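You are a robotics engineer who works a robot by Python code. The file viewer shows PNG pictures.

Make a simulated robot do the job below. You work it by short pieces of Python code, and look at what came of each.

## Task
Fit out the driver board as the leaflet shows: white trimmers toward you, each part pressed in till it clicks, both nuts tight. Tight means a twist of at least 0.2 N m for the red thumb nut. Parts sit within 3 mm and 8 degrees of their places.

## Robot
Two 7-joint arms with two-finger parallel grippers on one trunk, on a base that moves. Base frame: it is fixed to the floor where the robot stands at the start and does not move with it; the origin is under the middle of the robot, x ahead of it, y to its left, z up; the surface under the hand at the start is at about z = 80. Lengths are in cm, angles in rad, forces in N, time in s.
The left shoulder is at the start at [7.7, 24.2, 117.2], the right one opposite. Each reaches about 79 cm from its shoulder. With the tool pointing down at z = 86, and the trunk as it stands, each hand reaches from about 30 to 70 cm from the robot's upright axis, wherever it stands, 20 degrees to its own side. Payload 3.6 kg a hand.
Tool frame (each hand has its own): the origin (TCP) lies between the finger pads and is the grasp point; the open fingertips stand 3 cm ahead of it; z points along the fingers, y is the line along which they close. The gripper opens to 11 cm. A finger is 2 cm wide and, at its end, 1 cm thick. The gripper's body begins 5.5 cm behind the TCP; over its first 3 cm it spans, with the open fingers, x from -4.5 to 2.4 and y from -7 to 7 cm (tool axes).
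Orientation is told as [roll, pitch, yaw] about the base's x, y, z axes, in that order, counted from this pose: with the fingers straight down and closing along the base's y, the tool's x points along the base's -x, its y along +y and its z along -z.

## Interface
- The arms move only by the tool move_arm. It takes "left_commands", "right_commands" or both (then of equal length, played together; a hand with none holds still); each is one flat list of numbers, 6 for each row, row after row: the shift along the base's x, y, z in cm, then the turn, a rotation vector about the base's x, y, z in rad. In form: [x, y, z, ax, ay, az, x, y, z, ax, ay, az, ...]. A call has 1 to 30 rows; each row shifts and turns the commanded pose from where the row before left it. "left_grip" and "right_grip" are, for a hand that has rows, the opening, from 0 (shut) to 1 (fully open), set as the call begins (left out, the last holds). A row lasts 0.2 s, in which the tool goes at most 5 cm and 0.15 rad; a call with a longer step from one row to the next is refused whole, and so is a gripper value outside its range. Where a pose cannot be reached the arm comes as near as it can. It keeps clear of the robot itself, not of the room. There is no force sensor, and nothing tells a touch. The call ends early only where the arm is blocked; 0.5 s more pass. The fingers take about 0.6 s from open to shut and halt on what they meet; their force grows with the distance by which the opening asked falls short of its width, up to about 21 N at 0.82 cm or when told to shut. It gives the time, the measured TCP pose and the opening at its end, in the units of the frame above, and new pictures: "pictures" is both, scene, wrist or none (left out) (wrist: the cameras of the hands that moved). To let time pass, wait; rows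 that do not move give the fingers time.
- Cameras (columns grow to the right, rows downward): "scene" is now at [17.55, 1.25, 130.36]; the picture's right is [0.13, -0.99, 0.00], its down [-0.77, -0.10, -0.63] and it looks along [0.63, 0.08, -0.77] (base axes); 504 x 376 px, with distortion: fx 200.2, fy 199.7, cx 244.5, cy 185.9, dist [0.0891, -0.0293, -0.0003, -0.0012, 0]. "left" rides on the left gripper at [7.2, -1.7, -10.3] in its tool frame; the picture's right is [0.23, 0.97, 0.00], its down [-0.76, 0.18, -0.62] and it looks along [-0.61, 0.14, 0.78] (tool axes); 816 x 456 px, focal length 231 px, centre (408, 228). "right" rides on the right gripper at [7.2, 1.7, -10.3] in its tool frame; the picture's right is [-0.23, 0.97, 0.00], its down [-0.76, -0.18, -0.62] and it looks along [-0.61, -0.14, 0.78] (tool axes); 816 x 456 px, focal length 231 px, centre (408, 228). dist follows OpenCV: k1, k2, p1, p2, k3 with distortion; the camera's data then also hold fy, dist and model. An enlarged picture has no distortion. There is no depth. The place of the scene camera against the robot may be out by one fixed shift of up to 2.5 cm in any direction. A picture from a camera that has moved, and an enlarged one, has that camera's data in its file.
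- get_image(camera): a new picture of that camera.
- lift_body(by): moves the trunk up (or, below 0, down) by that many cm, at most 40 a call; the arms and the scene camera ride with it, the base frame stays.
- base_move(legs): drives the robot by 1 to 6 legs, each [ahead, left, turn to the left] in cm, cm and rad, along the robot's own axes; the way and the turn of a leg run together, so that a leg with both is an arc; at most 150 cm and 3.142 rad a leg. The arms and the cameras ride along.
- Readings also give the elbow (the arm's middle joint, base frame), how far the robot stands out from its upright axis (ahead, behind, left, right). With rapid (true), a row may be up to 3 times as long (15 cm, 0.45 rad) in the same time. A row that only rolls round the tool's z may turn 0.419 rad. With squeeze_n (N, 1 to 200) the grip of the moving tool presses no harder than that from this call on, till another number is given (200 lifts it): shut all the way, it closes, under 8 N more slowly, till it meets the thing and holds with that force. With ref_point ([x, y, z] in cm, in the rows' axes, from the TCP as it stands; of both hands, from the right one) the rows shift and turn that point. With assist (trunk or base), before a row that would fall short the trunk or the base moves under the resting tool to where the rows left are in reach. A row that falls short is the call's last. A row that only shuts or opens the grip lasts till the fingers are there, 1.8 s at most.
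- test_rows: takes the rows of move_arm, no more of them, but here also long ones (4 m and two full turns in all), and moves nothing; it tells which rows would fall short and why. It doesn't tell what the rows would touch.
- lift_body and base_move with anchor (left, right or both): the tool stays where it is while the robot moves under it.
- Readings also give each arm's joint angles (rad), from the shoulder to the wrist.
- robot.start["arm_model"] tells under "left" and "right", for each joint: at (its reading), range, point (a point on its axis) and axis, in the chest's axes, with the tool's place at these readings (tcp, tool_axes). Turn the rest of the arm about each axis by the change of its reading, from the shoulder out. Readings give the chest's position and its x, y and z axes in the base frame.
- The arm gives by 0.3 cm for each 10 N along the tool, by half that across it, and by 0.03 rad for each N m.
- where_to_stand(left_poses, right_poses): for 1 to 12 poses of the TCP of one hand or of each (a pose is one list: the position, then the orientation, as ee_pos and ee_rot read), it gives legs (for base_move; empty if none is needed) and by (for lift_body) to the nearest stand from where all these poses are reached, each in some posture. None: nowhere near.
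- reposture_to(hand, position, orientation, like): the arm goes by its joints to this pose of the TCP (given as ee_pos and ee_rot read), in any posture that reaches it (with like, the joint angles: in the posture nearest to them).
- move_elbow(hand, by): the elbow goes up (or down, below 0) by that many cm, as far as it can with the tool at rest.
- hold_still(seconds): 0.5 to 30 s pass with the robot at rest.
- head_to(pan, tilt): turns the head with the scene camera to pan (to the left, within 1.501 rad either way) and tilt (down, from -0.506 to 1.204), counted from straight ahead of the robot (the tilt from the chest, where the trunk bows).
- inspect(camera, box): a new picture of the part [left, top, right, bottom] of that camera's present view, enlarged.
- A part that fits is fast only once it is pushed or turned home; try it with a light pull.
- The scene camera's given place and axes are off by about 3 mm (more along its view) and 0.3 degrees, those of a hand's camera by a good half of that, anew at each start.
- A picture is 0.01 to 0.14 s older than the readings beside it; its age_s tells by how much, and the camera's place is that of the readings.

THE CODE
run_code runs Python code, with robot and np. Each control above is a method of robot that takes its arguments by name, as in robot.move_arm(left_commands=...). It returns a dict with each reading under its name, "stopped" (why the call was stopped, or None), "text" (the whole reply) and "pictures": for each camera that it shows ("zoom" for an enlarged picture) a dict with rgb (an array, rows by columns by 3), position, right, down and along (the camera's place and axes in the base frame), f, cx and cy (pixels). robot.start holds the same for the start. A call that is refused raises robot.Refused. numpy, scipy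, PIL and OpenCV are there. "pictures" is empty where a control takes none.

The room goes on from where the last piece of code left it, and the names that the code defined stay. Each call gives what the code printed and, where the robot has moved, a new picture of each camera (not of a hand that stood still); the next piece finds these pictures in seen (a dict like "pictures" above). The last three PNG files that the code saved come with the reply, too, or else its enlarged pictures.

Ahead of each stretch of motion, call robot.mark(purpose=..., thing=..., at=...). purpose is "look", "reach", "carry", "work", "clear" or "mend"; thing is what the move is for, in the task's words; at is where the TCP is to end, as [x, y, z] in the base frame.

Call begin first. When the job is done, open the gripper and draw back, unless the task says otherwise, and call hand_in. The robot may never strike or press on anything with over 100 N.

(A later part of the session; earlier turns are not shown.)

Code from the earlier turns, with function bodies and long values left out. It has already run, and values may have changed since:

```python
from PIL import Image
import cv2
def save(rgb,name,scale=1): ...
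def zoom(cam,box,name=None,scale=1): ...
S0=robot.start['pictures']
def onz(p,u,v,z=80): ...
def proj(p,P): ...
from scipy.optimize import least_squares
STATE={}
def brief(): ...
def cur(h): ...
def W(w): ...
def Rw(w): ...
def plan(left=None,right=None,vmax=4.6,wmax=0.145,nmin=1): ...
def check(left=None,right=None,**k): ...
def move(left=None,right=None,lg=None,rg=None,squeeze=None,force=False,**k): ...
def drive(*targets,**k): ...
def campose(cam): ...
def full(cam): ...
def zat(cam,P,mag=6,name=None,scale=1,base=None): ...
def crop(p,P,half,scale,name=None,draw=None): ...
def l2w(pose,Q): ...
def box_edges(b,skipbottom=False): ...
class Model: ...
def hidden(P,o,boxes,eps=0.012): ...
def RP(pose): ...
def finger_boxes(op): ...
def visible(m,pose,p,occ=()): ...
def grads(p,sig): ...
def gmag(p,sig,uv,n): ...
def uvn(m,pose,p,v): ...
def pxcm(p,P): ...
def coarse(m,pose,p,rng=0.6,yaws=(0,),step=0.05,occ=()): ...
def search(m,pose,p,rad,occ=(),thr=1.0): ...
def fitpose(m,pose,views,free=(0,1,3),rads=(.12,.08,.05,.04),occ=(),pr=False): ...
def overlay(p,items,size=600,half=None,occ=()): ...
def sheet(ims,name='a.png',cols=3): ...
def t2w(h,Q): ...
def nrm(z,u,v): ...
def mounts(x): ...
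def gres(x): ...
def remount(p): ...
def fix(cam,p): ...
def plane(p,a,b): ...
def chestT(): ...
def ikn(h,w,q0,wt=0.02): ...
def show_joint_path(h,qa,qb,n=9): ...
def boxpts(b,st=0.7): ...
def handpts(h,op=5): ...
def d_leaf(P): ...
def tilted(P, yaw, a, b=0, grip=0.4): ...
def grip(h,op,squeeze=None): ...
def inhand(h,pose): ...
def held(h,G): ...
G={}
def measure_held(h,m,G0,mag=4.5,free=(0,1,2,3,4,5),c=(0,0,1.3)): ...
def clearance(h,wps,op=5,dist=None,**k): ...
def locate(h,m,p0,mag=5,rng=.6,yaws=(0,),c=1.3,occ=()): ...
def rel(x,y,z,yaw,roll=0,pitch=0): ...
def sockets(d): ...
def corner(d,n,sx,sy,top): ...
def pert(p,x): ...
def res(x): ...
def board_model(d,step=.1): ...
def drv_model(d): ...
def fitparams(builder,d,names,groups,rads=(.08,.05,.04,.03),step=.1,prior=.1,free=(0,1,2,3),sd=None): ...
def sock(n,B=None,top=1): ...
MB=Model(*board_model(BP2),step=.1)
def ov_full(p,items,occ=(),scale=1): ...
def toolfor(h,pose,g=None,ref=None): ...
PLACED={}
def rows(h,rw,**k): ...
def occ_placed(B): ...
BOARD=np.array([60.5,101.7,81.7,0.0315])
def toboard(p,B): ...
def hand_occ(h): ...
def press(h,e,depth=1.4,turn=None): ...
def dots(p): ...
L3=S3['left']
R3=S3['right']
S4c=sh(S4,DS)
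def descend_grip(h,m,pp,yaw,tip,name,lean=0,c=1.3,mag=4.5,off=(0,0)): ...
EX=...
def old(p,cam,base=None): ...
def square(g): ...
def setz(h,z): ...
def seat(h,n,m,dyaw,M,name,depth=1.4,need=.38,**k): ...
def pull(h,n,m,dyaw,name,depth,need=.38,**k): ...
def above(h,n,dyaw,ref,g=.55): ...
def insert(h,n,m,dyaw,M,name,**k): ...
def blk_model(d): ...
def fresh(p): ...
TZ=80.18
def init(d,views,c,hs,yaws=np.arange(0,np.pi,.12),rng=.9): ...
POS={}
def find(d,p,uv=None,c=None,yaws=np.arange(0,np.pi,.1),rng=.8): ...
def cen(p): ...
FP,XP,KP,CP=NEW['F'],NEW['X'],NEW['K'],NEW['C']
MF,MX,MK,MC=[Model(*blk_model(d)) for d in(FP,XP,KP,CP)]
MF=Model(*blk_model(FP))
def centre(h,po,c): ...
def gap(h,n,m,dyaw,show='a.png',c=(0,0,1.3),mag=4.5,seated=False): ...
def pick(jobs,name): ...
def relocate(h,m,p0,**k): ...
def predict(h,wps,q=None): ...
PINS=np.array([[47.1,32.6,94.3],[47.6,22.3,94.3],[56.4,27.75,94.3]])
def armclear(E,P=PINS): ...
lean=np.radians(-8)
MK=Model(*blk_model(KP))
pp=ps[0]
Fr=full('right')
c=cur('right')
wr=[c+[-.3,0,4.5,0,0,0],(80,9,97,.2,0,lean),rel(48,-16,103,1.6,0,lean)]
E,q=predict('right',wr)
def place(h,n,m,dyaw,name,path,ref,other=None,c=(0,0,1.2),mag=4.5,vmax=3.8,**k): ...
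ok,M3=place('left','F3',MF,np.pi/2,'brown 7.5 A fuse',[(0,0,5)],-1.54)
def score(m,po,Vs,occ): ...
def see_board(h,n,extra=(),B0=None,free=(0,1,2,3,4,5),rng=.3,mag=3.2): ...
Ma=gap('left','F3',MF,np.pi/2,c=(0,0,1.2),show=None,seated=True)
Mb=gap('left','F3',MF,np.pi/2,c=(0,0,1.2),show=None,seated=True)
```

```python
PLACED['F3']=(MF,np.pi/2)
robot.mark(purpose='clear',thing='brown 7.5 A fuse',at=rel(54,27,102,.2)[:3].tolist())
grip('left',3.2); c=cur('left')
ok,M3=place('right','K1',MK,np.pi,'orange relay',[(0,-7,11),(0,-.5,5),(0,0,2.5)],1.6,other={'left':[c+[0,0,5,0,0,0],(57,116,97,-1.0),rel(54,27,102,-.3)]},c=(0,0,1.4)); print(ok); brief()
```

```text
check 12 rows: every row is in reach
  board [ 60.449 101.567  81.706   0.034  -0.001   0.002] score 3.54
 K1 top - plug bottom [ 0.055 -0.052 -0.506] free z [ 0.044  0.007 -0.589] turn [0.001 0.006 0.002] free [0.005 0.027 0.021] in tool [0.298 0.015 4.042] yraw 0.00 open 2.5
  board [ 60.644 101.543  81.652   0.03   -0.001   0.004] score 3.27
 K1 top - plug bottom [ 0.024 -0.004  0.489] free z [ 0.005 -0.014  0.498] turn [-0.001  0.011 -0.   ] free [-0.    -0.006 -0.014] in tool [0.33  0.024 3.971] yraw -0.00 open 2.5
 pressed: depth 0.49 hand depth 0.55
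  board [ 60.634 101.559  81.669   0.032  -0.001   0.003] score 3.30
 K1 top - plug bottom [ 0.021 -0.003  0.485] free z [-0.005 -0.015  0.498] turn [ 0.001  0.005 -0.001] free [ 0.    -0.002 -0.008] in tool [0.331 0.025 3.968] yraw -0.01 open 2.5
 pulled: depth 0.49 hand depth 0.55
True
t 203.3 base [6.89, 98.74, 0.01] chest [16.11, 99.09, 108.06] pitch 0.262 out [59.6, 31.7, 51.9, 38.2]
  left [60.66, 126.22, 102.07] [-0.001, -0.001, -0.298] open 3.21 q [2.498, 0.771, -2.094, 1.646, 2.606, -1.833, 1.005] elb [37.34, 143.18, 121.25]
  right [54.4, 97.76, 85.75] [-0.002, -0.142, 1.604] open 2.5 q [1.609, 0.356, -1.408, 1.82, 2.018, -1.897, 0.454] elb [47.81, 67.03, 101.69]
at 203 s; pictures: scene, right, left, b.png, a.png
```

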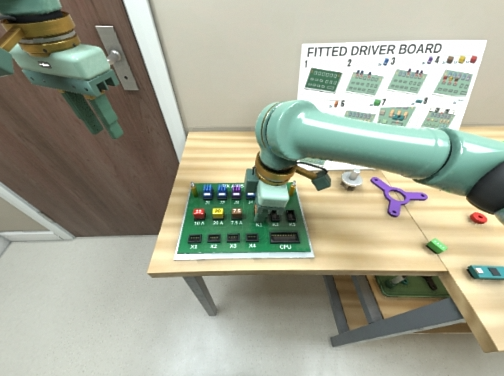

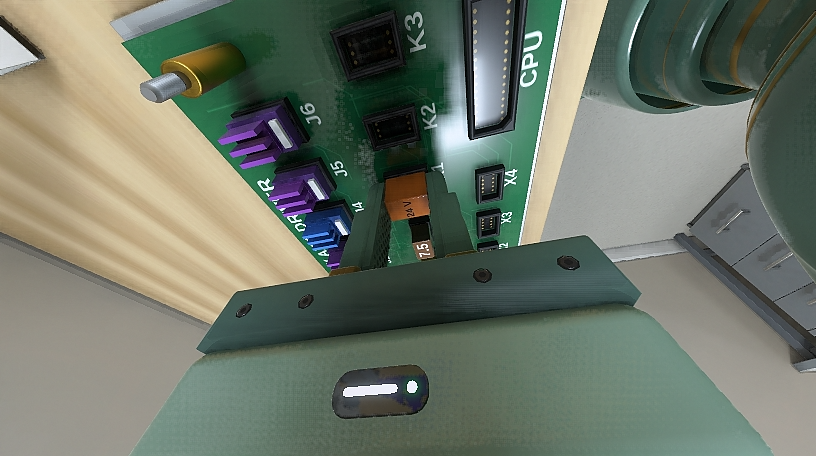

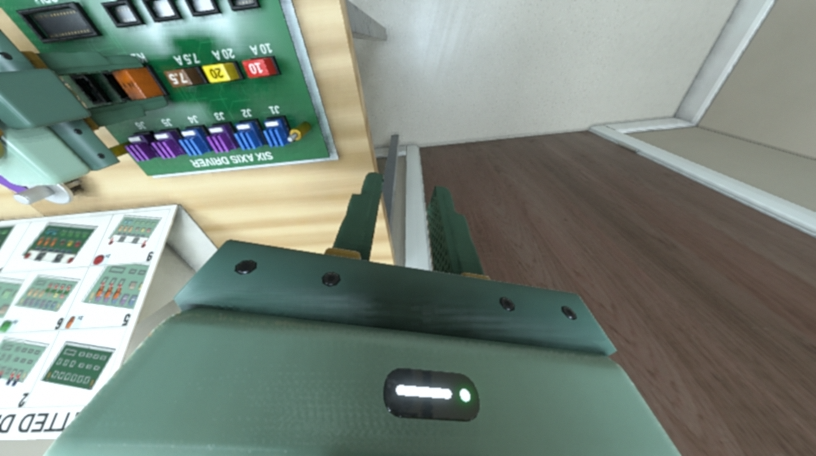

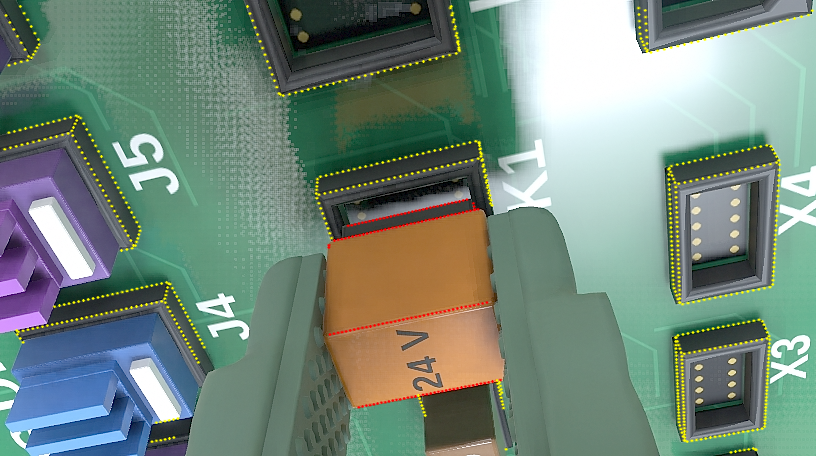

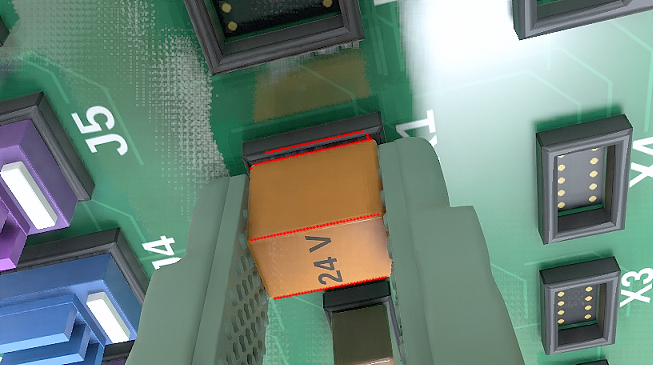

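```python
pts=[(L3,365.5,145),(L3,499.5,150),(L3,432,77.5),(L3,430,210),(S4c,193/2.5,492/2.5),(S4c,395/2.5,450/2.5),(S4c,330/2.5,407/2.5),(S4c,255/2.5,537/2.5),(R3,116,187),(R3,251,238),(R3,165,167),(R3,205,262),(S0['right'],642,175),(S0['right'],605,152)]
s=least_squares(lambda x:[np.linalg.norm(onz(p,u,v,x[2])[:2]-x[:2])-x[3] for p,u,v in pts],[50.4,27.5,88,7.3]); print(s.x,s.fun)
DISC=s.x
def d_fix(P):
    r_=np.linalg.norm(P[:,:2]-DISC[:2],axis=1); dz=np.maximum(np.maximum(P[:,2]-DISC[2]-.1,DISC[2]-.8-P[:,2]),0)
    d1=np.hypot(np.maximum(r_-DISC[3],0),dz)
    d2=np.min([np.hypot(np.maximum(np.linalg.norm(P[:,:2]-p[:2],axis=1)-.3,0),np.maximum(P[:,2]-p[2],0)) for p in PINS],0)
    d3=np.hypot(np.maximum(r_-3.6,0),np.maximum(P[:,2]-DISC[2]-2.6,0))
    return d1.min(),d2.min(),d3.min()
for nm in('O2','O1'):
  pp=POS[nm]
  for yaw in (pp[3]-np.pi/2,pp[3]+np.pi/2):
    for a in (-12,0,12):
        d=[]
        for dz in (0,2,4,7,10):
            w=tilted([pp[0],pp[1],TZ+1.5+dz],yaw,np.radians(a)); P=handpts('right',3.6)@Rw(w).T+w[:3]; d.append(d_fix(P))
        print(nm,'yaw %.2f lean %d'%(yaw,a),np.min(d,0).round(1))
sheet([overlay(EX['O1'][0],[(MK,POS['O1'])],300)]); print(EX['O1'][0]['down'])
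```

```text
[49.935 27.256 89.04   7.201] [-0.123 -0.046 -0.303  0.082 -0.085  0.102 -0.313 -0.244  0.02   0.102  0.321  0.472 -0.143  0.157]
O2 yaw 0.70 lean -12 [0.  0.5 0.5]
O2 yaw 0.70 lean 0 [0.6 1.4 2.5]
O2 yaw 0.70 lean 12 [1.1 2.1 4.2]
O2 yaw 3.84 lean -12 [1.1 4.  4.2]
O2 yaw 3.84 lean 0 [0.6 2.2 2.5]
O2 yaw 3.84 lean 12 [0.  0.  0.5]
O1 yaw 0.42 lean -12 [2.8 6.  6. ]
O1 yaw 0.42 lean 0 [0.9 4.6 4.2]
O1 yaw 0.42 lean 12 [0.  2.8 2. ]
O1 yaw 3.56 lean -12 [1.1 1.5 0. ]
O1 yaw 3.56 lean 0 [2.8 0.9 1.9]
O1 yaw 3.56 lean 12 [4.1 2.8 4.4]
[ 0.724 -0.301  0.621]
at 203 s; pictures: a.png
```

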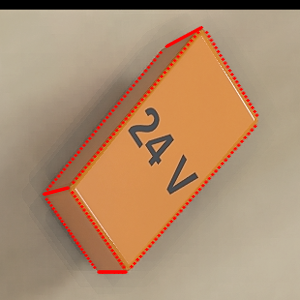

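```python
pp=POS['O2']; lean=np.radians(-12); yaw=pp[3]+np.pi/2; c=cur('right')
wh=tilted([pp[0],pp[1],85.2],yaw,lean); wg=tilted([pp[0],pp[1],TZ+1.5+.4],yaw,lean)
wr=[c+[0,0,5,0,0,0],(54,75,97,2.4,0,lean),(53,47,95,3.6,0,lean),wh]
S=plan(right=wr+[wg],vmax=1,wmax=.05)['right']; HPn=handpts('right',3.8); print(np.min([d_fix(HPn@Rw(w).T+w[:3]) for w in S],0))
E,q=predict('right',wr+[wg]); print(E[-1,1],q,armclear(E)); check(right=wr+[wg])
pp1=POS['O1']
for a in(-12,0,12):
    print(a,np.min([d_fix(handpts('right',3)@Rw(w).T+w[:3]) for w in [tilted([pp1[0],pp1[1],TZ+1.9+dz],pp1[3],np.radians(a)) for dz in(0,2,4,8)]],0))
```

```text
[1.496 4.032 4.221]
[27.633 47.247 96.212] [ 0.729  1.107 -0.092  1.373  2.017 -2.671 -2.907] 12.375931916967225
check 20 rows: every row is in reach
-12 [0.372 2.16  3.009]
0 [1.04  2.974 3.011]
12 [0.741 4.308 3.016]
at 203 s; pictures: scene
```

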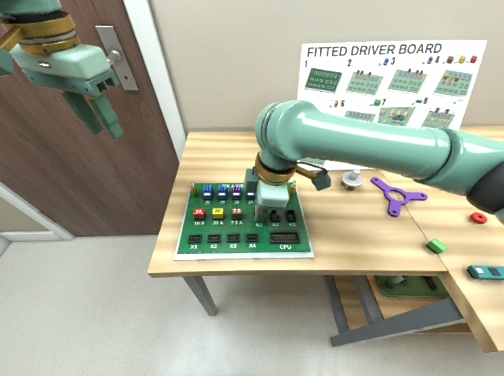

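```python
robot.mark(purpose='clear',thing='orange relay in K1',at=(c[:3]+[0,0,5]).tolist())
grip('right',3.8)
robot.mark(purpose='reach',thing='orange relay beside the fixture',at=wh[:3].tolist())
move(right=wr); brief()
pp=relocate('right',MK,POS['O2'],c=1.4); Image.new('RGB',(8,8)).save('a.png')
```

```text
check 19 rows: every row is in reach
t 209.0 base [6.89, 98.73, 0.01] chest [16.15, 99.07, 107.99] pitch 0.264 out [59.6, 31.7, 51.8, 66.0]
  left [60.67, 126.2, 102.1] [-0.001, -0.001, -0.298] open 3.21 q [2.501, 0.771, -2.094, 1.646, 2.609, -1.838, 1.007] elb [37.0, 143.61, 121.32]
  right [52.28, 38.4, 87.72] [0.003, -0.209, -2.45] open 3.79 q [1.016, 1.321, -0.567, 1.379, 2.119, -2.405, -2.998] elb [26.82, 44.9, 102.39]
  fit [51.901, 38.068, 80.18, 2.266, 0.0, 0.0] n 333 med px 0.26
  fit [51.88, 38.056, 80.141, 2.266, 0.0, 0.0] n 331 med px 0.30
at 209 s; pictures: scene, right, a.png
```

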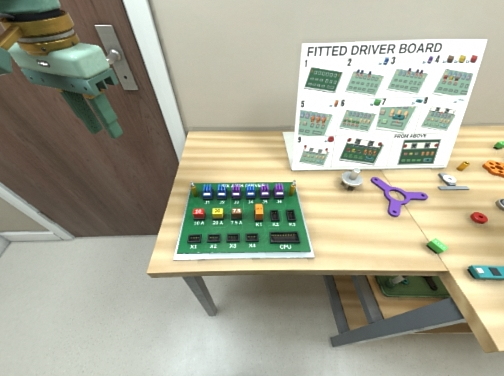

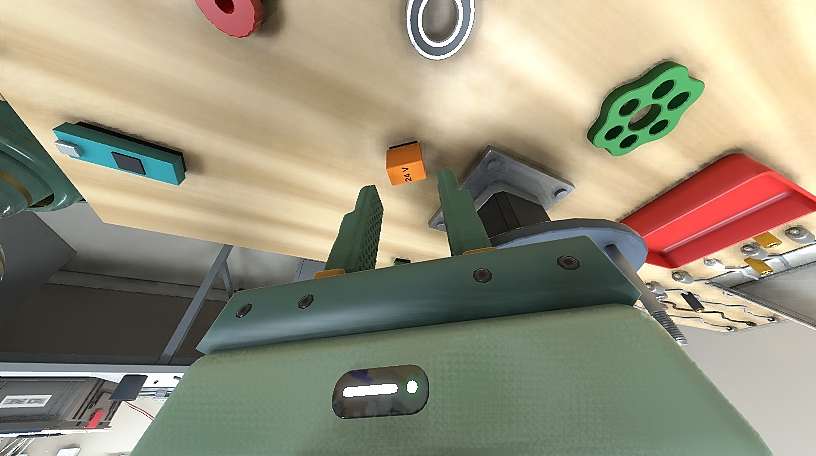

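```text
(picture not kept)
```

```python
Fr=full('right'); z=fix('right',zoom('right',[420,150,700,350])); im=z['rgb'].copy()
a=np.linspace(0,6.28,200)
for dz,col in((0,(255,0,0)),(-.6,(255,255,0))):
    for u,v in proj(z,np.c_[DISC[0]+DISC[3]*np.cos(a),DISC[1]+DISC[3]*np.sin(a),np.full(200,DISC[2]+dz)]): cv2.circle(im,(int(u),int(v)),1,col,-1)
for u,v in proj(z,PINS): cv2.circle(im,(int(u),int(v)),4,(0,255,0),1)
save(im,'a.png',1.5)
```

```text
at 209 s; pictures: a.png
```

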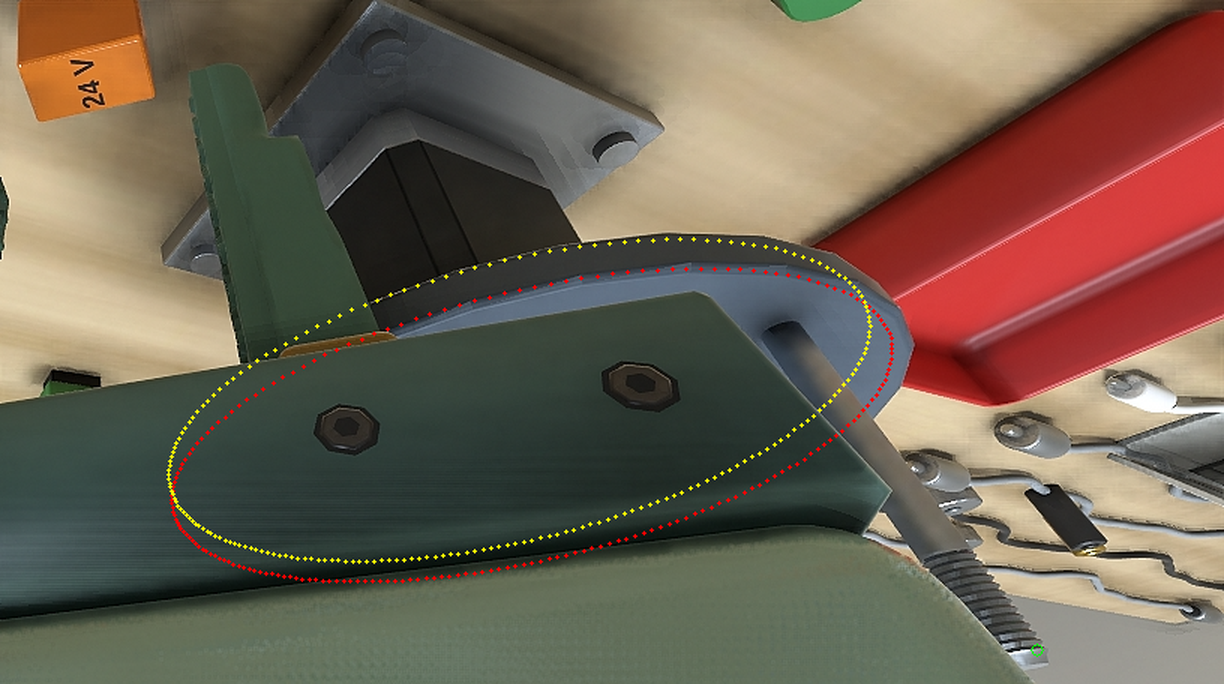

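```python
pick({'right':dict(m=MK,pp=pp,yaw=pp[3]+np.pi/2-.04,tip=1.5,c=1.4,lean=lean)},'orange relay beside the fixture')
c=cur('right'); print(G['right'])
ok,M3=place('right','K2',MK,0,'orange relay',[c+[.2,.4,4.5,0,0,0],(53,50,95,3.4,0,lean),(54,80,96,2.0,0,lean),(0,-1,6),(0,0,2.5)],1.6,c=(0,0,1.4),vmax=4.4); print(ok); brief()
```

```text
check 2 rows: every row is in reach
  fit [51.848, 38.216, 80.121, 2.265, 0.0, 0.0] n 332 med px 0.26
 in tool [0.387 0.01  4.4  ] wanted [0.395 0.    4.458] z by table 4.34 by size 4.40
 held [0.525 0.028 4.371] open 2.51
(array([[-0.   , -0.978, -0.207],
       [-1.   ,  0.   , -0.   ],
       [ 0.   ,  0.207, -0.978]]), array([0.387, 0.015, 4.4  ]))
check 20 rows: every row is in reach
  board [ 60.478 101.704  81.619   0.036   0.003   0.002] score 3.55
 K2 top - plug bottom [ 0.066  0.05  -0.536] free z [ 0.079 -0.019 -0.443] turn [-0.001  0.     0.002] free [ 0.004 -0.005 -0.021] in tool [0.549 0.015 4.365] yraw 0.03 open 2.51
  board [ 60.55  101.701  81.704   0.035   0.002   0.001] score 3.58
 K2 top - plug bottom [ 0.006 -0.001  0.496] free z [0.035 0.038 0.456] turn [-0.005  0.004  0.001] free [-0.013  0.028 -0.003] in tool [ 0.461 -0.006  4.53 ] yraw 0.03 open 2.51
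 pressed: depth 0.50 hand depth 0.35
False
t 217.2 base [6.89, 98.73, 0.01] chest [15.74, 98.92, 108.33] pitch 0.257 out [59.4, 31.7, 51.8, 43.4]
  left [60.49, 126.22, 102.04] [-0.001, -0.003, -0.298] open 3.21 q [2.487, 0.771, -2.094, 1.644, 2.599, -1.827, 1.0] elb [37.45, 143.34, 121.34]
  right [54.44, 93.91, 86.29] [-0.004, -0.216, 1.606] open 2.51 q [1.822, 0.527, -1.663, 1.908, 2.018, -1.51, 0.22] elb [46.8, 62.17, 107.48]
at 217 s; pictures: scene, right, b.png, a.png
```

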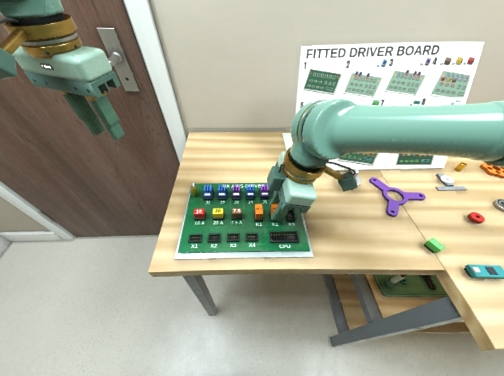

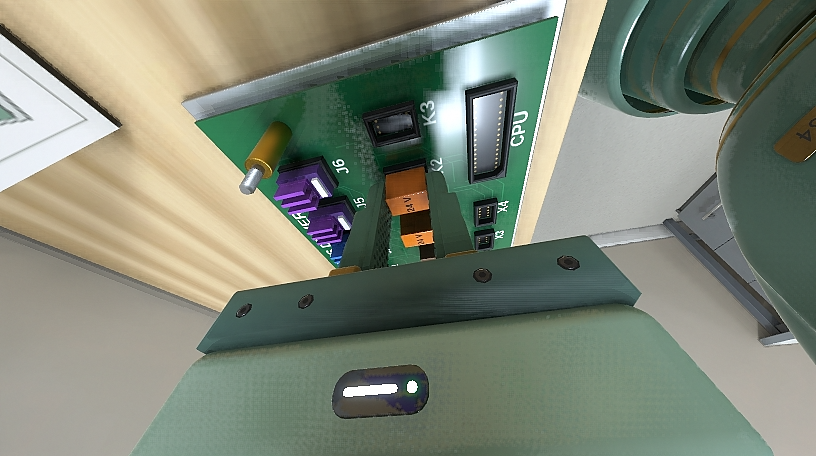

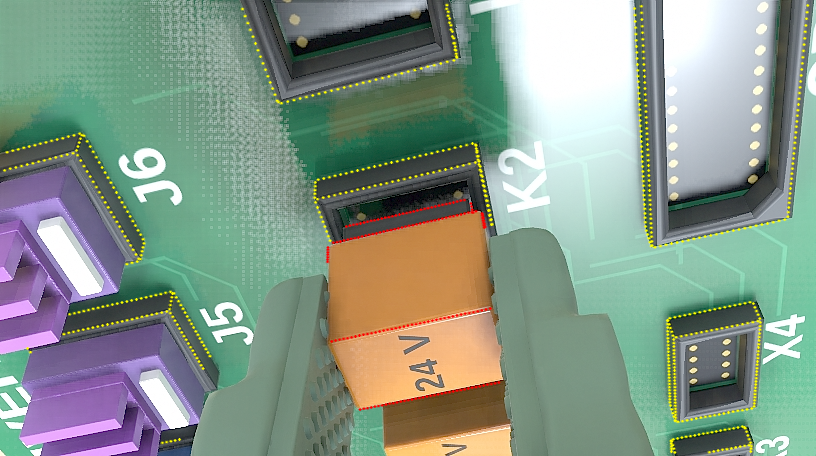

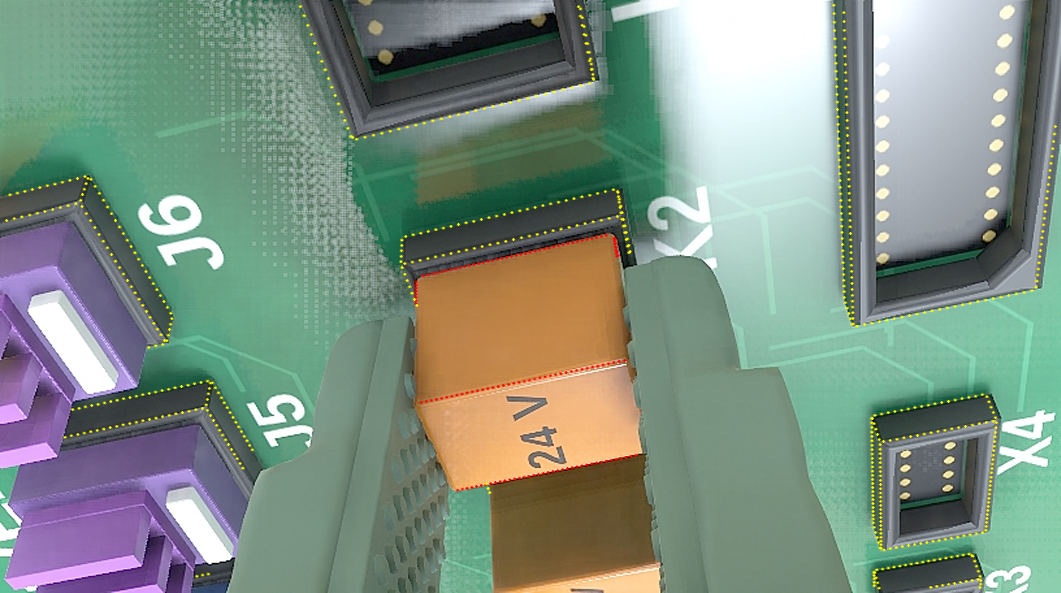

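```python
ok,M3=pull('right','K2',MK,0,'orange relay',1.4,need=.3,c=(0,0,1.4)); print(ok)
pp=POS['O1']; c=cur('right')
wh=tilted([pp[0],pp[1],85.3],pp[3],0); wg=tilted([pp[0],pp[1],TZ+1.5+.4],pp[3],0)
wr=[c+[0,0,5,0,0,0],(48,70,97,1.8),(38.5,38,97,1.95),(pp[0],pp[1]+1,93,pp[3]),wh]
S=plan(right=wr+[wg],vmax=1,wmax=.05)['right']; HPn=handpts('right',3.0); print(np.min([d_fix(HPn@Rw(w).T+w[:3]) for w in S],0))
E,q=predict('right',wr+[wg]); print(E[-1,1],q,armclear(E)); check(right=wr+[wg])
```

```text
board [ 60.55  101.702  81.705   0.035   0.002   0.001] score 3.59
 K2 top - plug bottom [ 0.004 -0.001  0.496] free z [0.035 0.039 0.455] turn [-0.005  0.004  0.001] free [-0.014  0.025 -0.002] in tool [ 0.461 -0.007  4.533] yraw 0.03 open 2.51
 pressed: depth 0.50 hand depth 0.35
  board [ 60.541 101.702  81.712   0.036   0.003   0.002] score 3.71
 K2 top - plug bottom [ 0.008 -0.001  0.468] free z [0.025 0.004 0.479] turn [ 0.001 -0.002  0.   ] free [-0.005  0.021 -0.002] in tool [ 0.455 -0.004  4.516] yraw 0.03 open 2.51
 pulled: depth 0.47 hand depth 0.34
True
[1.04  2.974 3.011]
[ 17.98   43.758 104.411] [ 2.632  1.73  -2.303  0.98   2.049 -1.894 -2.075] 13.247049081960462
check 21 rows: every row is in reach
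at 218 s; pictures: scene, a.png
```

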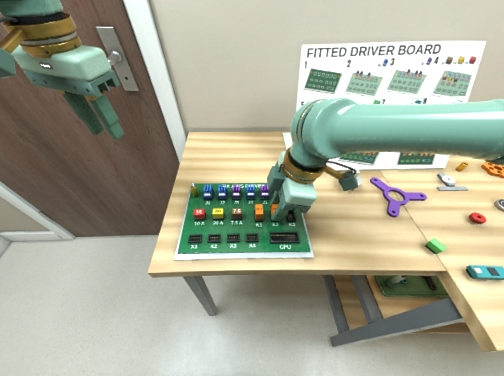

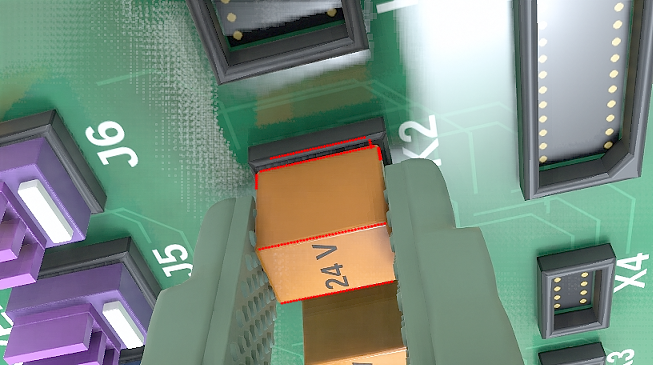

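```python
robot.mark(purpose='clear',thing='orange relay in K2',at=(c[:3]+[0,0,5]).tolist())
grip('right',3.2)
robot.mark(purpose='reach',thing='third orange relay',at=wh[:3].tolist())
move(right=wr); brief()
pp=relocate('right',MK,POS['O1'],c=1.4)
pick({'right':dict(m=MK,pp=pp,yaw=pp[3],tip=1.65,c=1.4)},'third orange relay')
```

```text
check 20 rows: every row is in reach
t 224.0 base [6.89, 98.73, 0.01] chest [16.23, 98.95, 107.56] pitch 0.269 out [59.6, 31.7, 51.8, 86.0]
  left [60.64, 126.22, 102.09] [-0.001, -0.001, -0.298] open 3.21 q [2.524, 0.771, -2.1, 1.648, 2.623, -1.845, 1.009] elb [37.09, 143.32, 120.82]
  right [38.27, 23.17, 87.92] [-0.005, -0.001, 1.986] open 3.2 q [1.974, 1.703, -1.667, 1.011, 2.171, -1.939, -2.035] elb [17.62, 43.49, 106.32]
  fit [38.251, 23.102, 80.18, 1.993, 0.0, 0.0] n 309 med px 0.47
  fit [38.223, 23.183, 79.948, 1.996, 0.0, 0.0] n 314 med px 0.49
check 2 rows: every row is in reach
  fit [38.256, 23.277, 80.026, 1.995, 0.0, 0.0] n 310 med px 0.48
 in tool [0.022 0.049 4.781] wanted [0.   0.   4.65] z by table 4.77 by size 4.92
 held [-0.017  0.011  4.781] open 1.5
at 226 s; pictures: scene, right, a.png
```

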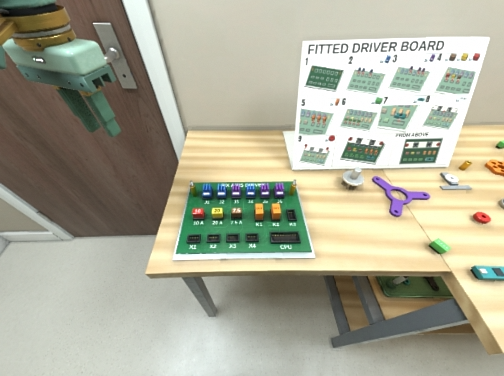

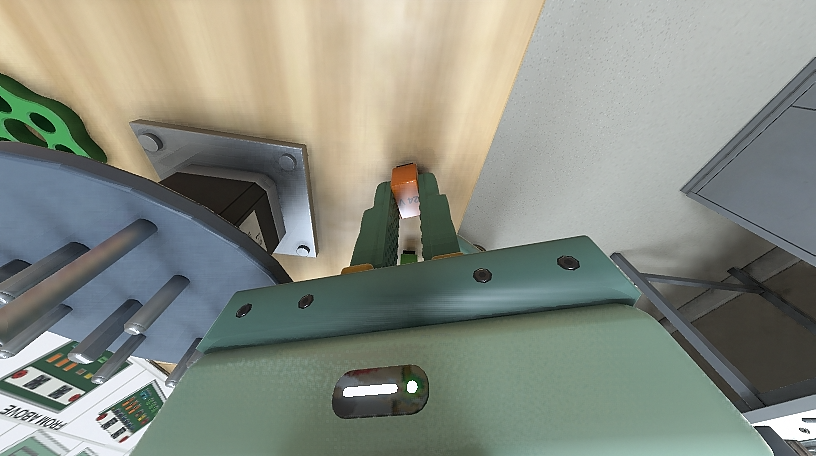

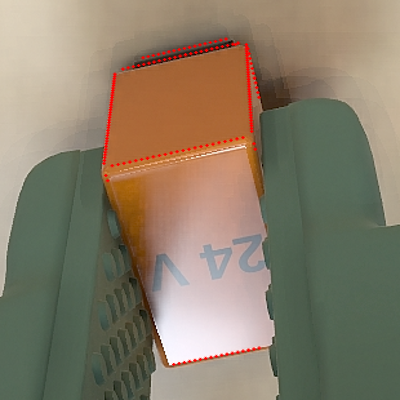

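```python
c=cur('right')
def pull(h,n,m,dyaw,name,depth,need=.38,**k):
    M2=gap(h,n,m,dyaw,show=None,seated=True,**k); d=M2['e'][2]; dh=M2['e1'][2]
    print(' pressed: depth %.2f hand depth %.2f'%(d,dh))
    if d<need or dh<need-.1 or d>.62 or np.hypot(*M2['e'][:2])>.1:
        sheet([ov_full(M2['V'][0],[(m,M2['po']),(MB,M2['B'])],occ_placed(M2['B']),1.3)]); return False,M2
    up=depth-dh
    robot.mark(purpose='work',thing='light pull on '+name,at=cur(h)[:3].tolist())
    rows(h,[[0,0,up/2],[0,0,up/2],[0,0,.28]])
    M3=gap(h,n,m,dyaw,show=None,seated=True,**k); print(' pulled: depth %.2f hand depth %.2f'%(M3['e'][2],M3['e1'][2]))
    sheet([ov_full(M3['V'][0],[(m,M3['po'])],occ_placed(M3['B']),.7)])
    ok=abs(M3['e'][2]-d)<.08
    if ok: PLACED[n]=(m,dyaw)
    return ok,M3
def place(h,n,m,dyaw,name,path,ref,other=None,c=(0,0,1.2),mag=4.5,vmax=3.8,**k):
    wh=above(h,n,dyaw,ref); assert abs(wh[3]-ref)<.3,wh
    wp={h:[W(p) if len(p)>3 else wh+[*p,0,0,0] for p in path]+[wh]}
    if other: wp.update(other)
    robot.mark(purpose='carry',thing=name+' to '+n,at=wh[:3].tolist())
    move(**wp,vmax=vmax,**k)
    M=gap(h,n,m,dyaw,c=c,mag=mag,show=None)
    if np.hypot(*M['e'][:2])>.55 or not -.9<M['e'][2]<-.25 or np.abs(M['tilt']).max()>.05:
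        print('CHECK'); sheet([ov_full(M['V'][0],[(m,M['po']),(MB,M['B'])],occ_placed(M['B']),1.3)]); return False,M
    return insert(h,n,m,dyaw,M,name,c=c,mag=mag)
ok,M3=place('right','K3',MK,0,'orange relay',[c+[0,0,6,0,0,0],(38.5,38,97,1.7),(49,72,97,.5),(0,-1,6),(0,0,2.5)],0.03,c=(0,0,1.4),vmax=4.4); print(ok); brief()
```

```text
check 21 rows: every row is in reach
  board [ 60.539 101.63   81.824   0.031  -0.004  -0.005] score 3.54
 K3 top - plug bottom [ 0.034 -0.107 -0.198] free z [ 0.118 -0.071 -0.385] turn [-0.008 -0.001 -0.004] free [-0.008  0.016  0.007] in tool [-0.013  0.015  4.781] yraw 0.00 open 1.5
CHECK
False
t 230.5 base [6.89, 98.73, 0.01] chest [16.24, 98.97, 107.57] pitch 0.269 out [59.6, 31.7, 51.9, 42.8]
  left [60.65, 126.24, 102.07] [-0.001, -0.001, -0.298] open 3.21 q [2.524, 0.771, -2.1, 1.648, 2.623, -1.845, 1.009] elb [37.28, 143.36, 121.19]
  right [54.46, 90.78, 87.38] [0.004, -0.003, 0.035] open 1.5 q [1.655, 0.494, -1.375, 1.923, 2.19, -2.135, 2.115] elb [46.86, 62.89, 102.26]
at 230 s; pictures: scene, right, a.png
```

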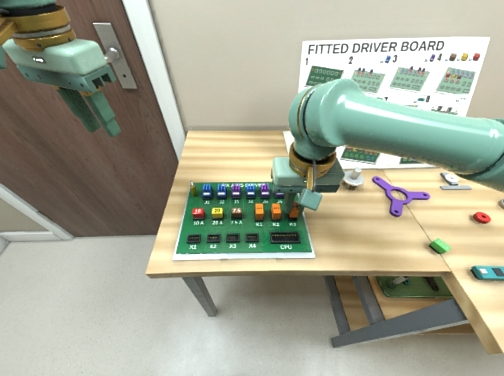

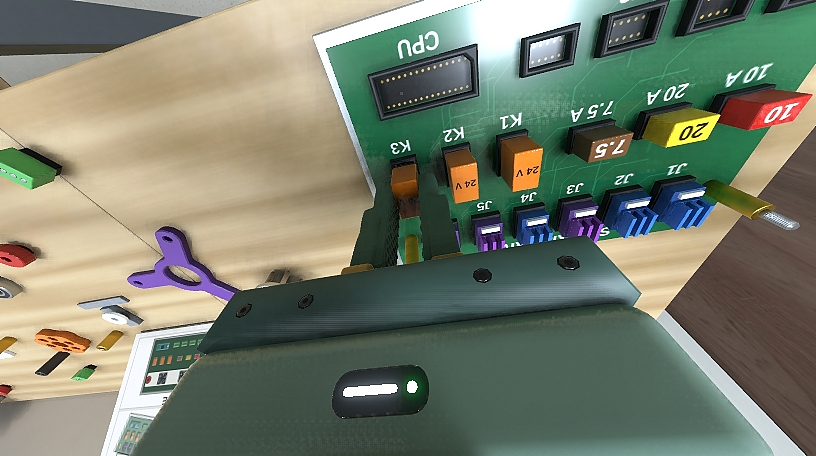

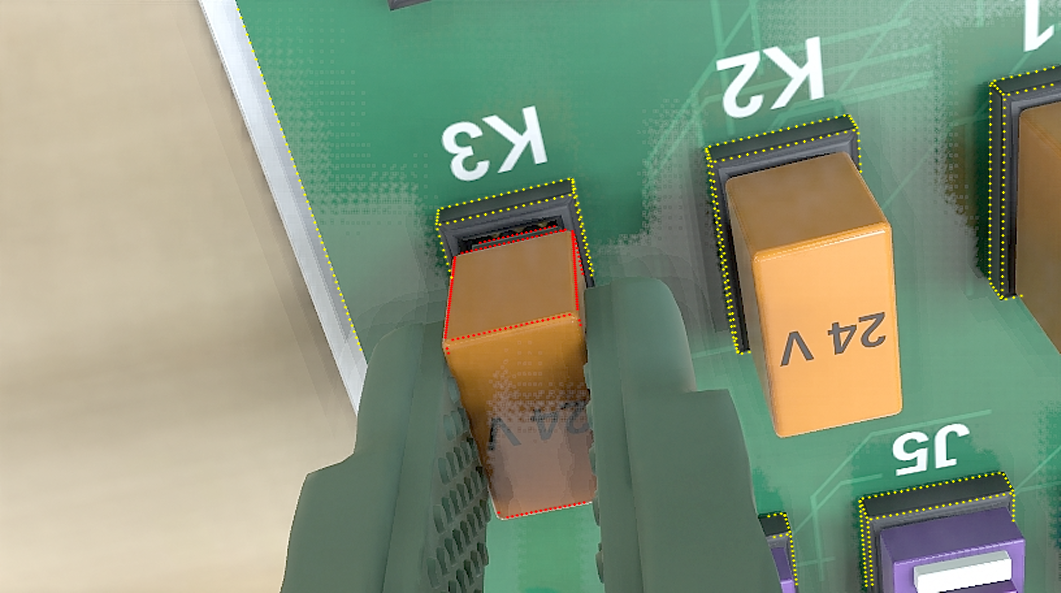

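```python
M=M3; M['e']=np.array([.055,-.1,-.25])
ok,M3=seat('right','K3',MK,0,M,'orange relay',c=(0,0,1.4)); print(ok)
```

```text
board [ 60.448 101.606  81.745   0.034   0.002  -0.003] score 3.52
 K3 top - plug bottom [-0.007 -0.04   0.499] free z [0.011 0.012 0.437] turn [-0.001  0.003 -0.003] free [-0.004  0.016  0.023] in tool [0.064 0.032 4.642] yraw -0.00 open 1.5
 pressed: depth 0.50 hand depth 0.64
  board [ 60.437 101.595  81.722   0.035   0.     -0.   ] score 3.49
 K3 top - plug bottom [-0.007 -0.034  0.513] free z [ 0.037 -0.023  0.409] turn [-0.001 -0.002 -0.004] free [-0.002  0.008  0.008] in tool [0.066 0.03  4.658] yraw 0.00 open 1.5
 pulled: depth 0.51 hand depth 0.64
True
at 233 s; pictures: scene, right, a.png
```

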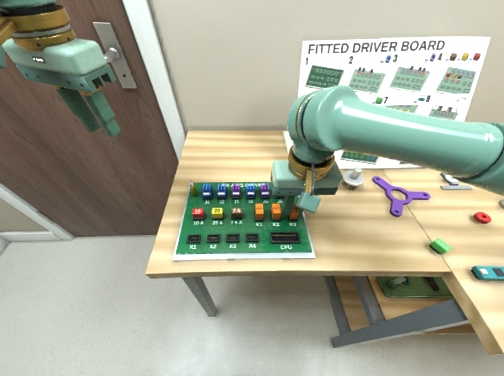

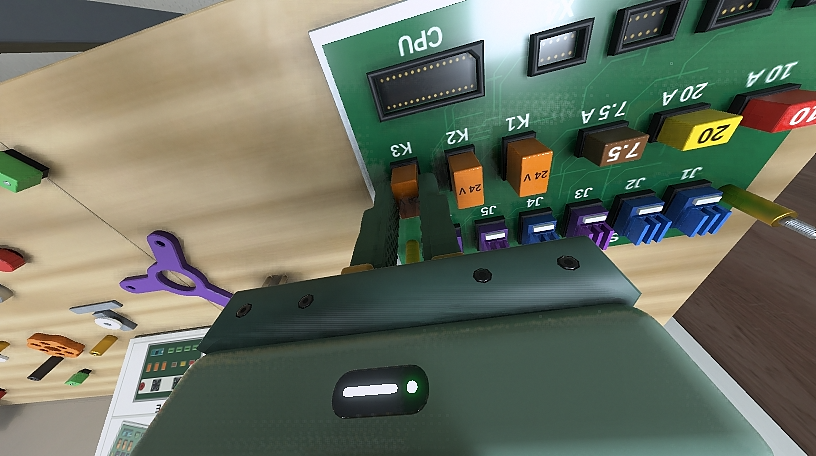

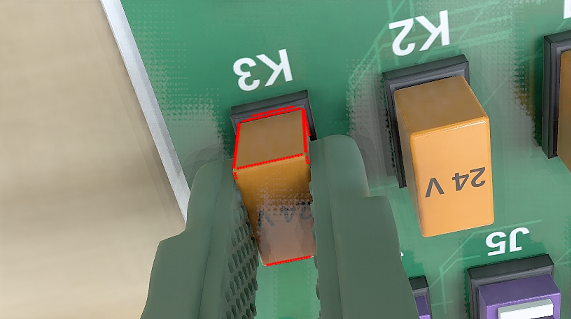

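```python
pp=W(POS['G1']); c=cur('right')
robot.mark(purpose='clear',thing='orange relay in K3',at=(c[:3]+[0,0,4]).tolist())
grip('right',2.3)
w=[*pp[:2],87.2,pp[3]]
robot.mark(purpose='reach',thing='green terminal',at=w[:3])
move(right=[c+[0,0,3.5,0,0,0],(51,76,93,.3),w],rg=None); brief()
V,p1,p2=locate('right',MX,pp,c=1.0)
XP,ps=fitparams(blk_model,XP,['L','W','hb','ins'],[(p1,[V]),(np.r_[48.315,62.679,TZ,.513],[EX['G1'][1]]),(POS['G2'],EX['G2']),(POS['G4'],[EX['G4'][0]])],rads=(.08,.05,.04),step=.06,free=(0,1,3))
MX=Model(*blk_model(XP)); pp=ps[0]; fitpose(MX,pp,[V],free=(0,1,2,3),pr=True)
sheet([overlay(V,[(MX,pp)],400)])
```

```text
check 9 rows: every row is in reach
t 236.0 base [6.89, 98.73, 0.01] chest [16.48, 98.98, 107.28] pitch 0.271 out [59.6, 31.7, 51.9, 61.6]
  left [60.6, 126.23, 101.98] [-0.001, -0.001, -0.298] open 3.21 q [2.529, 0.771, -2.1, 1.649, 2.628, -1.85, 1.012] elb [37.37, 143.39, 120.87]
  right [48.51, 62.38, 87.05] [0.005, 0.0, 0.519] open 2.28 q [1.306, 1.424, -1.021, 2.203, 2.183, -1.995, 0.908] elb [25.56, 44.4, 104.59]
  fit [48.497, 62.593, 80.18, 0.502, 0.0, 0.0] n 257 med px 0.51
  fit [48.516, 62.6, 80.131, 0.501, 0.0, 0.0] n 257 med px 0.57
med px 0.33 n 994 {'L': 1.165, 'W': 0.732, 'hb': 2.051, 'ins': 0.172}
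   [48.48  62.586 80.18   0.503  0.     0.   ]
   [48.3   62.672 80.18   0.515  0.     0.   ]
   [36.433 31.563 80.18   1.667  0.     0.   ]
   [81.477 25.152 80.18   1.842  0.     0.   ]
  fit [48.48, 62.586, 80.18, 0.502, 0.0, 0.0] n 256 med px 0.46
at 236 s; pictures: scene, right, a.png
```

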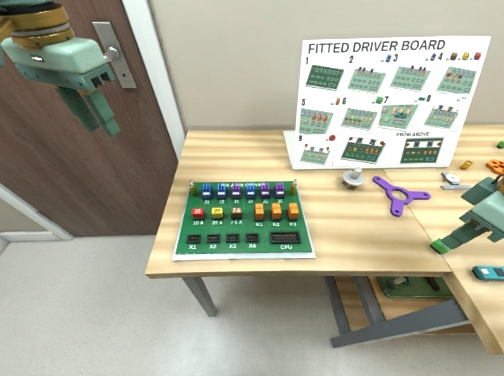

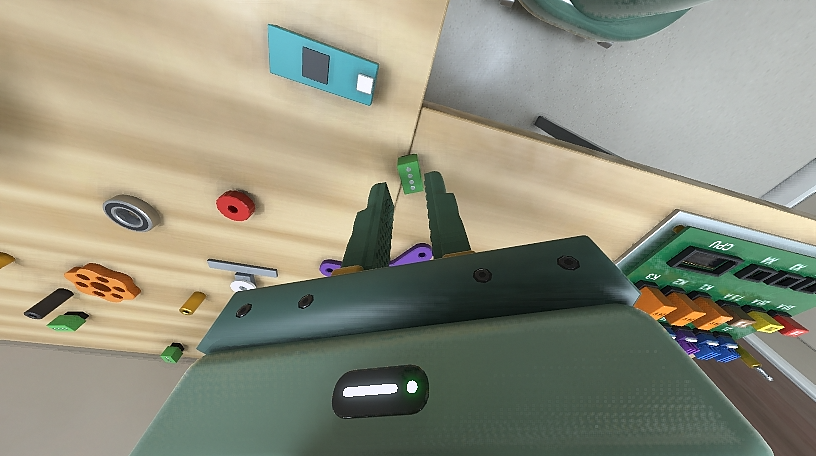

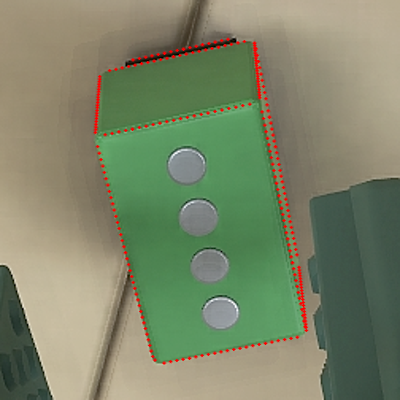

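```python
Fr=full('right'); EX['cpu'].append(zat('right',[43.5,56,81],4,base=Fr)); EX['nut'].append(zat('right',[55.7,49.2,81],6,base=Fr))
pick({'right':dict(m=MX,pp=pp,yaw=pp[3],tip=.92,c=1.0)},'green terminal')
Image.open('a.png').save('c.png')
c=cur('right')
ok,M3=place('right','X2',MX,np.pi/2,'green terminal',[c+[0,0,4,0,0,0],(48,78,93,1.1),(0,-3,6),(0,0,2.5)],1.6,c=(0,0,1.0),vmax=4.4); print(ok); brief()
```

```text
check 2 rows: every row is in reach
  fit [48.412, 62.46, 80.182, 0.499, 0.0, 0.0] n 256 med px 0.26
 in tool [-0.101 -0.051  3.939] wanted [0.   0.   3.92] z by table 3.94 by size 3.94
 held [-0.113  0.02   3.94 ] open 1.41
check 14 rows: every row is in reach
  board [ 60.44  101.518  81.778   0.036   0.001   0.004] score 3.24
 X2 top - plug bottom [-0.09  -0.046 -0.497] free z [-0.086 -0.044 -0.502] turn [0.004 0.006 0.008] free [0.006 0.031 0.022] in tool [-0.118  0.015  3.939] yraw 0.02 open 1.41
  board [ 60.483 101.762  81.721   0.037   0.004   0.005] score 3.20
 X2 top - plug bottom [-0.02   0.004  0.485] free z [-0.015  0.007  0.477] turn [0.004 0.011 0.009] free [ 0.013 -0.016 -0.005] in tool [-0.097  0.019  3.905] yraw 0.02 open 1.41
 pressed: depth 0.48 hand depth 0.52
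  board [ 60.481 101.765  81.723   0.038   0.002   0.006] score 3.16
 X2 top - plug bottom [-0.02   0.004  0.467] free z [-0.017 -0.     0.471] turn [0.009 0.005 0.009] free [ 0.024 -0.02   0.   ] in tool [-0.099  0.019  3.906] yraw 0.02 open 1.41
 pulled: depth 0.47 hand depth 0.50
True
t 244.0 base [6.89, 98.74, 0.01] chest [16.3, 99.06, 107.44] pitch 0.270 out [59.7, 31.7, 51.9, 29.7]
  left [60.78, 126.22, 102.05] [-0.001, -0.001, -0.298] open 3.21 q [2.524, 0.771, -2.1, 1.648, 2.623, -1.845, 1.009] elb [37.34, 143.6, 121.21]
  right [48.56, 107.49, 85.81] [0.001, 0.002, 1.6] open 1.41 q [1.504, -0.044, -1.318, 1.688, 2.143, -2.37, 0.944] elb [47.81, 79.65, 97.29]
at 244 s; pictures: scene, right, c.png, a.png
```

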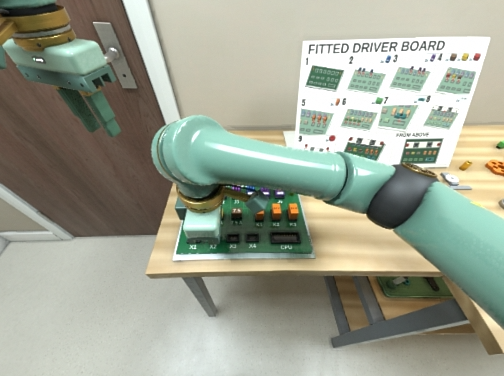

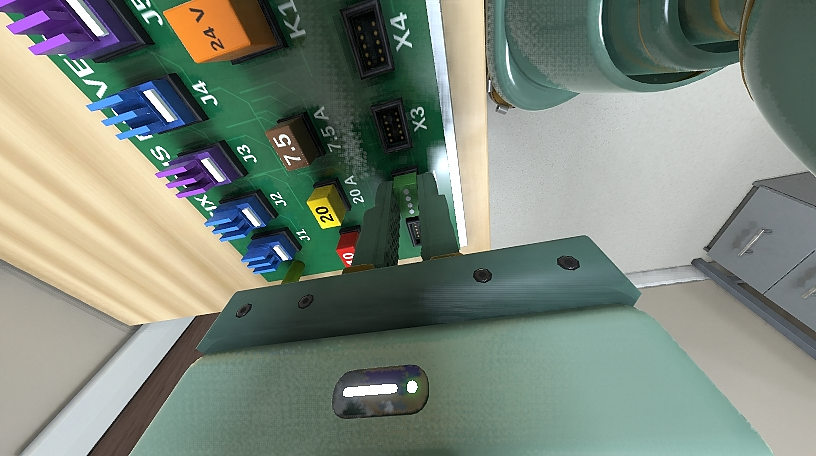

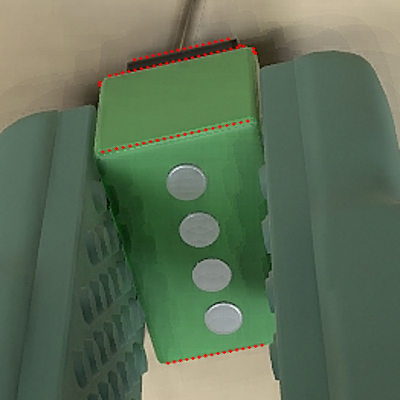

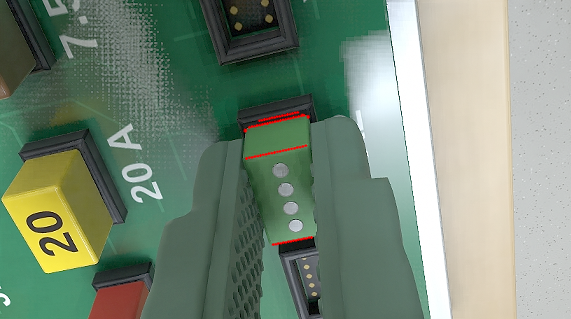

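```python
pp=W(POS['G2']); c=cur('right'); w=[*pp[:2],87.2,pp[3]]
wr=[c+[0,0,4,0,0,0],(47,78,95,1.62),(38,42,93,1.66),w]
S=plan(right=wr+[[*pp[:2],84.1,pp[3]]],vmax=1,wmax=.05)['right']; HPn=handpts('right',3.2); d=np.min([d_fix(HPn@Rw(w_).T+w_[:3]) for w_ in S],0); print(d)
E,q=predict('right',wr); print(E[-1,1],q,armclear(E),E[:,1,2].min())
assert d.min()>1 and armclear(E)>9
robot.mark(purpose='clear',thing='green terminal in X2',at=(c[:3]+[0,0,4]).tolist())
grip('right',3.0)
robot.mark(purpose='reach',thing='second green terminal',at=w[:3])
move(right=wr); brief()
pp=relocate('right',MX,pp,c=1.0)
pick({'right':dict(m=MX,pp=pp,yaw=pp[3],tip=.92,c=1.0)},'second green terminal')
```

```text
[0.902 4.376 4.378]
[ 10.749  44.584 109.031] [ 1.621  1.934 -1.474  1.553  2.196 -1.764 -1.492] 16.013007936189044 97.4329051724968
Traceback (most recent call last):
  File "code112", line 6, in <module>
    assert d.min()>1 and armclear(E)>9
           ^^^^^^^^^^^^^^^^^^^^^^^^^^^
AssertionError
at 244 s; pictures: none, as the robot has not moved
```

```python
wr=[c+[0,0,4,0,0,0],(47,78,95,1.62),(36.8,42,93,1.66),w]
S=plan(right=wr+[[*pp[:2],84.15,pp[3]]],vmax=1,wmax=.05)['right']; d=np.min([d_fix(HPn@Rw(w_).T+w_[:3]) for w_ in S],0); print(d)
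assert d.min()>.85
robot.mark(purpose='clear',thing='green terminal in X2',at=(c[:3]+[0,0,4]).tolist())
grip('right',3.0)
robot.mark(purpose='reach',thing='second green terminal',at=w[:3])
move(right=wr); brief()
pp=relocate('right',MX,pp,c=1.0)
pick({'right':dict(m=MX,pp=pp,yaw=pp[3],tip=.98,c=1.0)},'second green terminal')
```

```text
[0.929 4.603 4.378]
check 20 rows: every row is in reach
t 250.2 base [6.89, 98.73, 0.01] chest [16.37, 98.96, 107.35] pitch 0.270 out [59.6, 31.7, 51.8, 77.9]
  left [60.58, 126.18, 102.0] [-0.001, -0.001, -0.298] open 3.21 q [2.525, 0.771, -2.1, 1.648, 2.625, -1.847, 1.011] elb [37.22, 143.27, 120.95]
  right [36.59, 31.52, 86.98] [-0.003, -0.004, 1.672] open 3.0 q [1.709, 1.93, -1.522, 1.55, 2.189, -1.806, -1.477] elb [10.79, 44.72, 108.11]
  fit [36.764, 31.172, 80.18, 1.67, 0.0, 0.0] n 256 med px 0.49
  fit [36.772, 31.215, 80.074, 1.672, 0.0, 0.0] n 256 med px 0.46
check 2 rows: every row is in reach
  fit [36.775, 31.197, 80.111, 1.671, 0.0, 0.0] n 257 med px 0.26
 in tool [-0.007 -0.062  4.15 ] wanted [0.   0.   3.98] z by table 4.20 by size 4.27
 held [-0.01   0.048  4.15 ] open 1.42
at 252 s; pictures: scene, right, a.png
```

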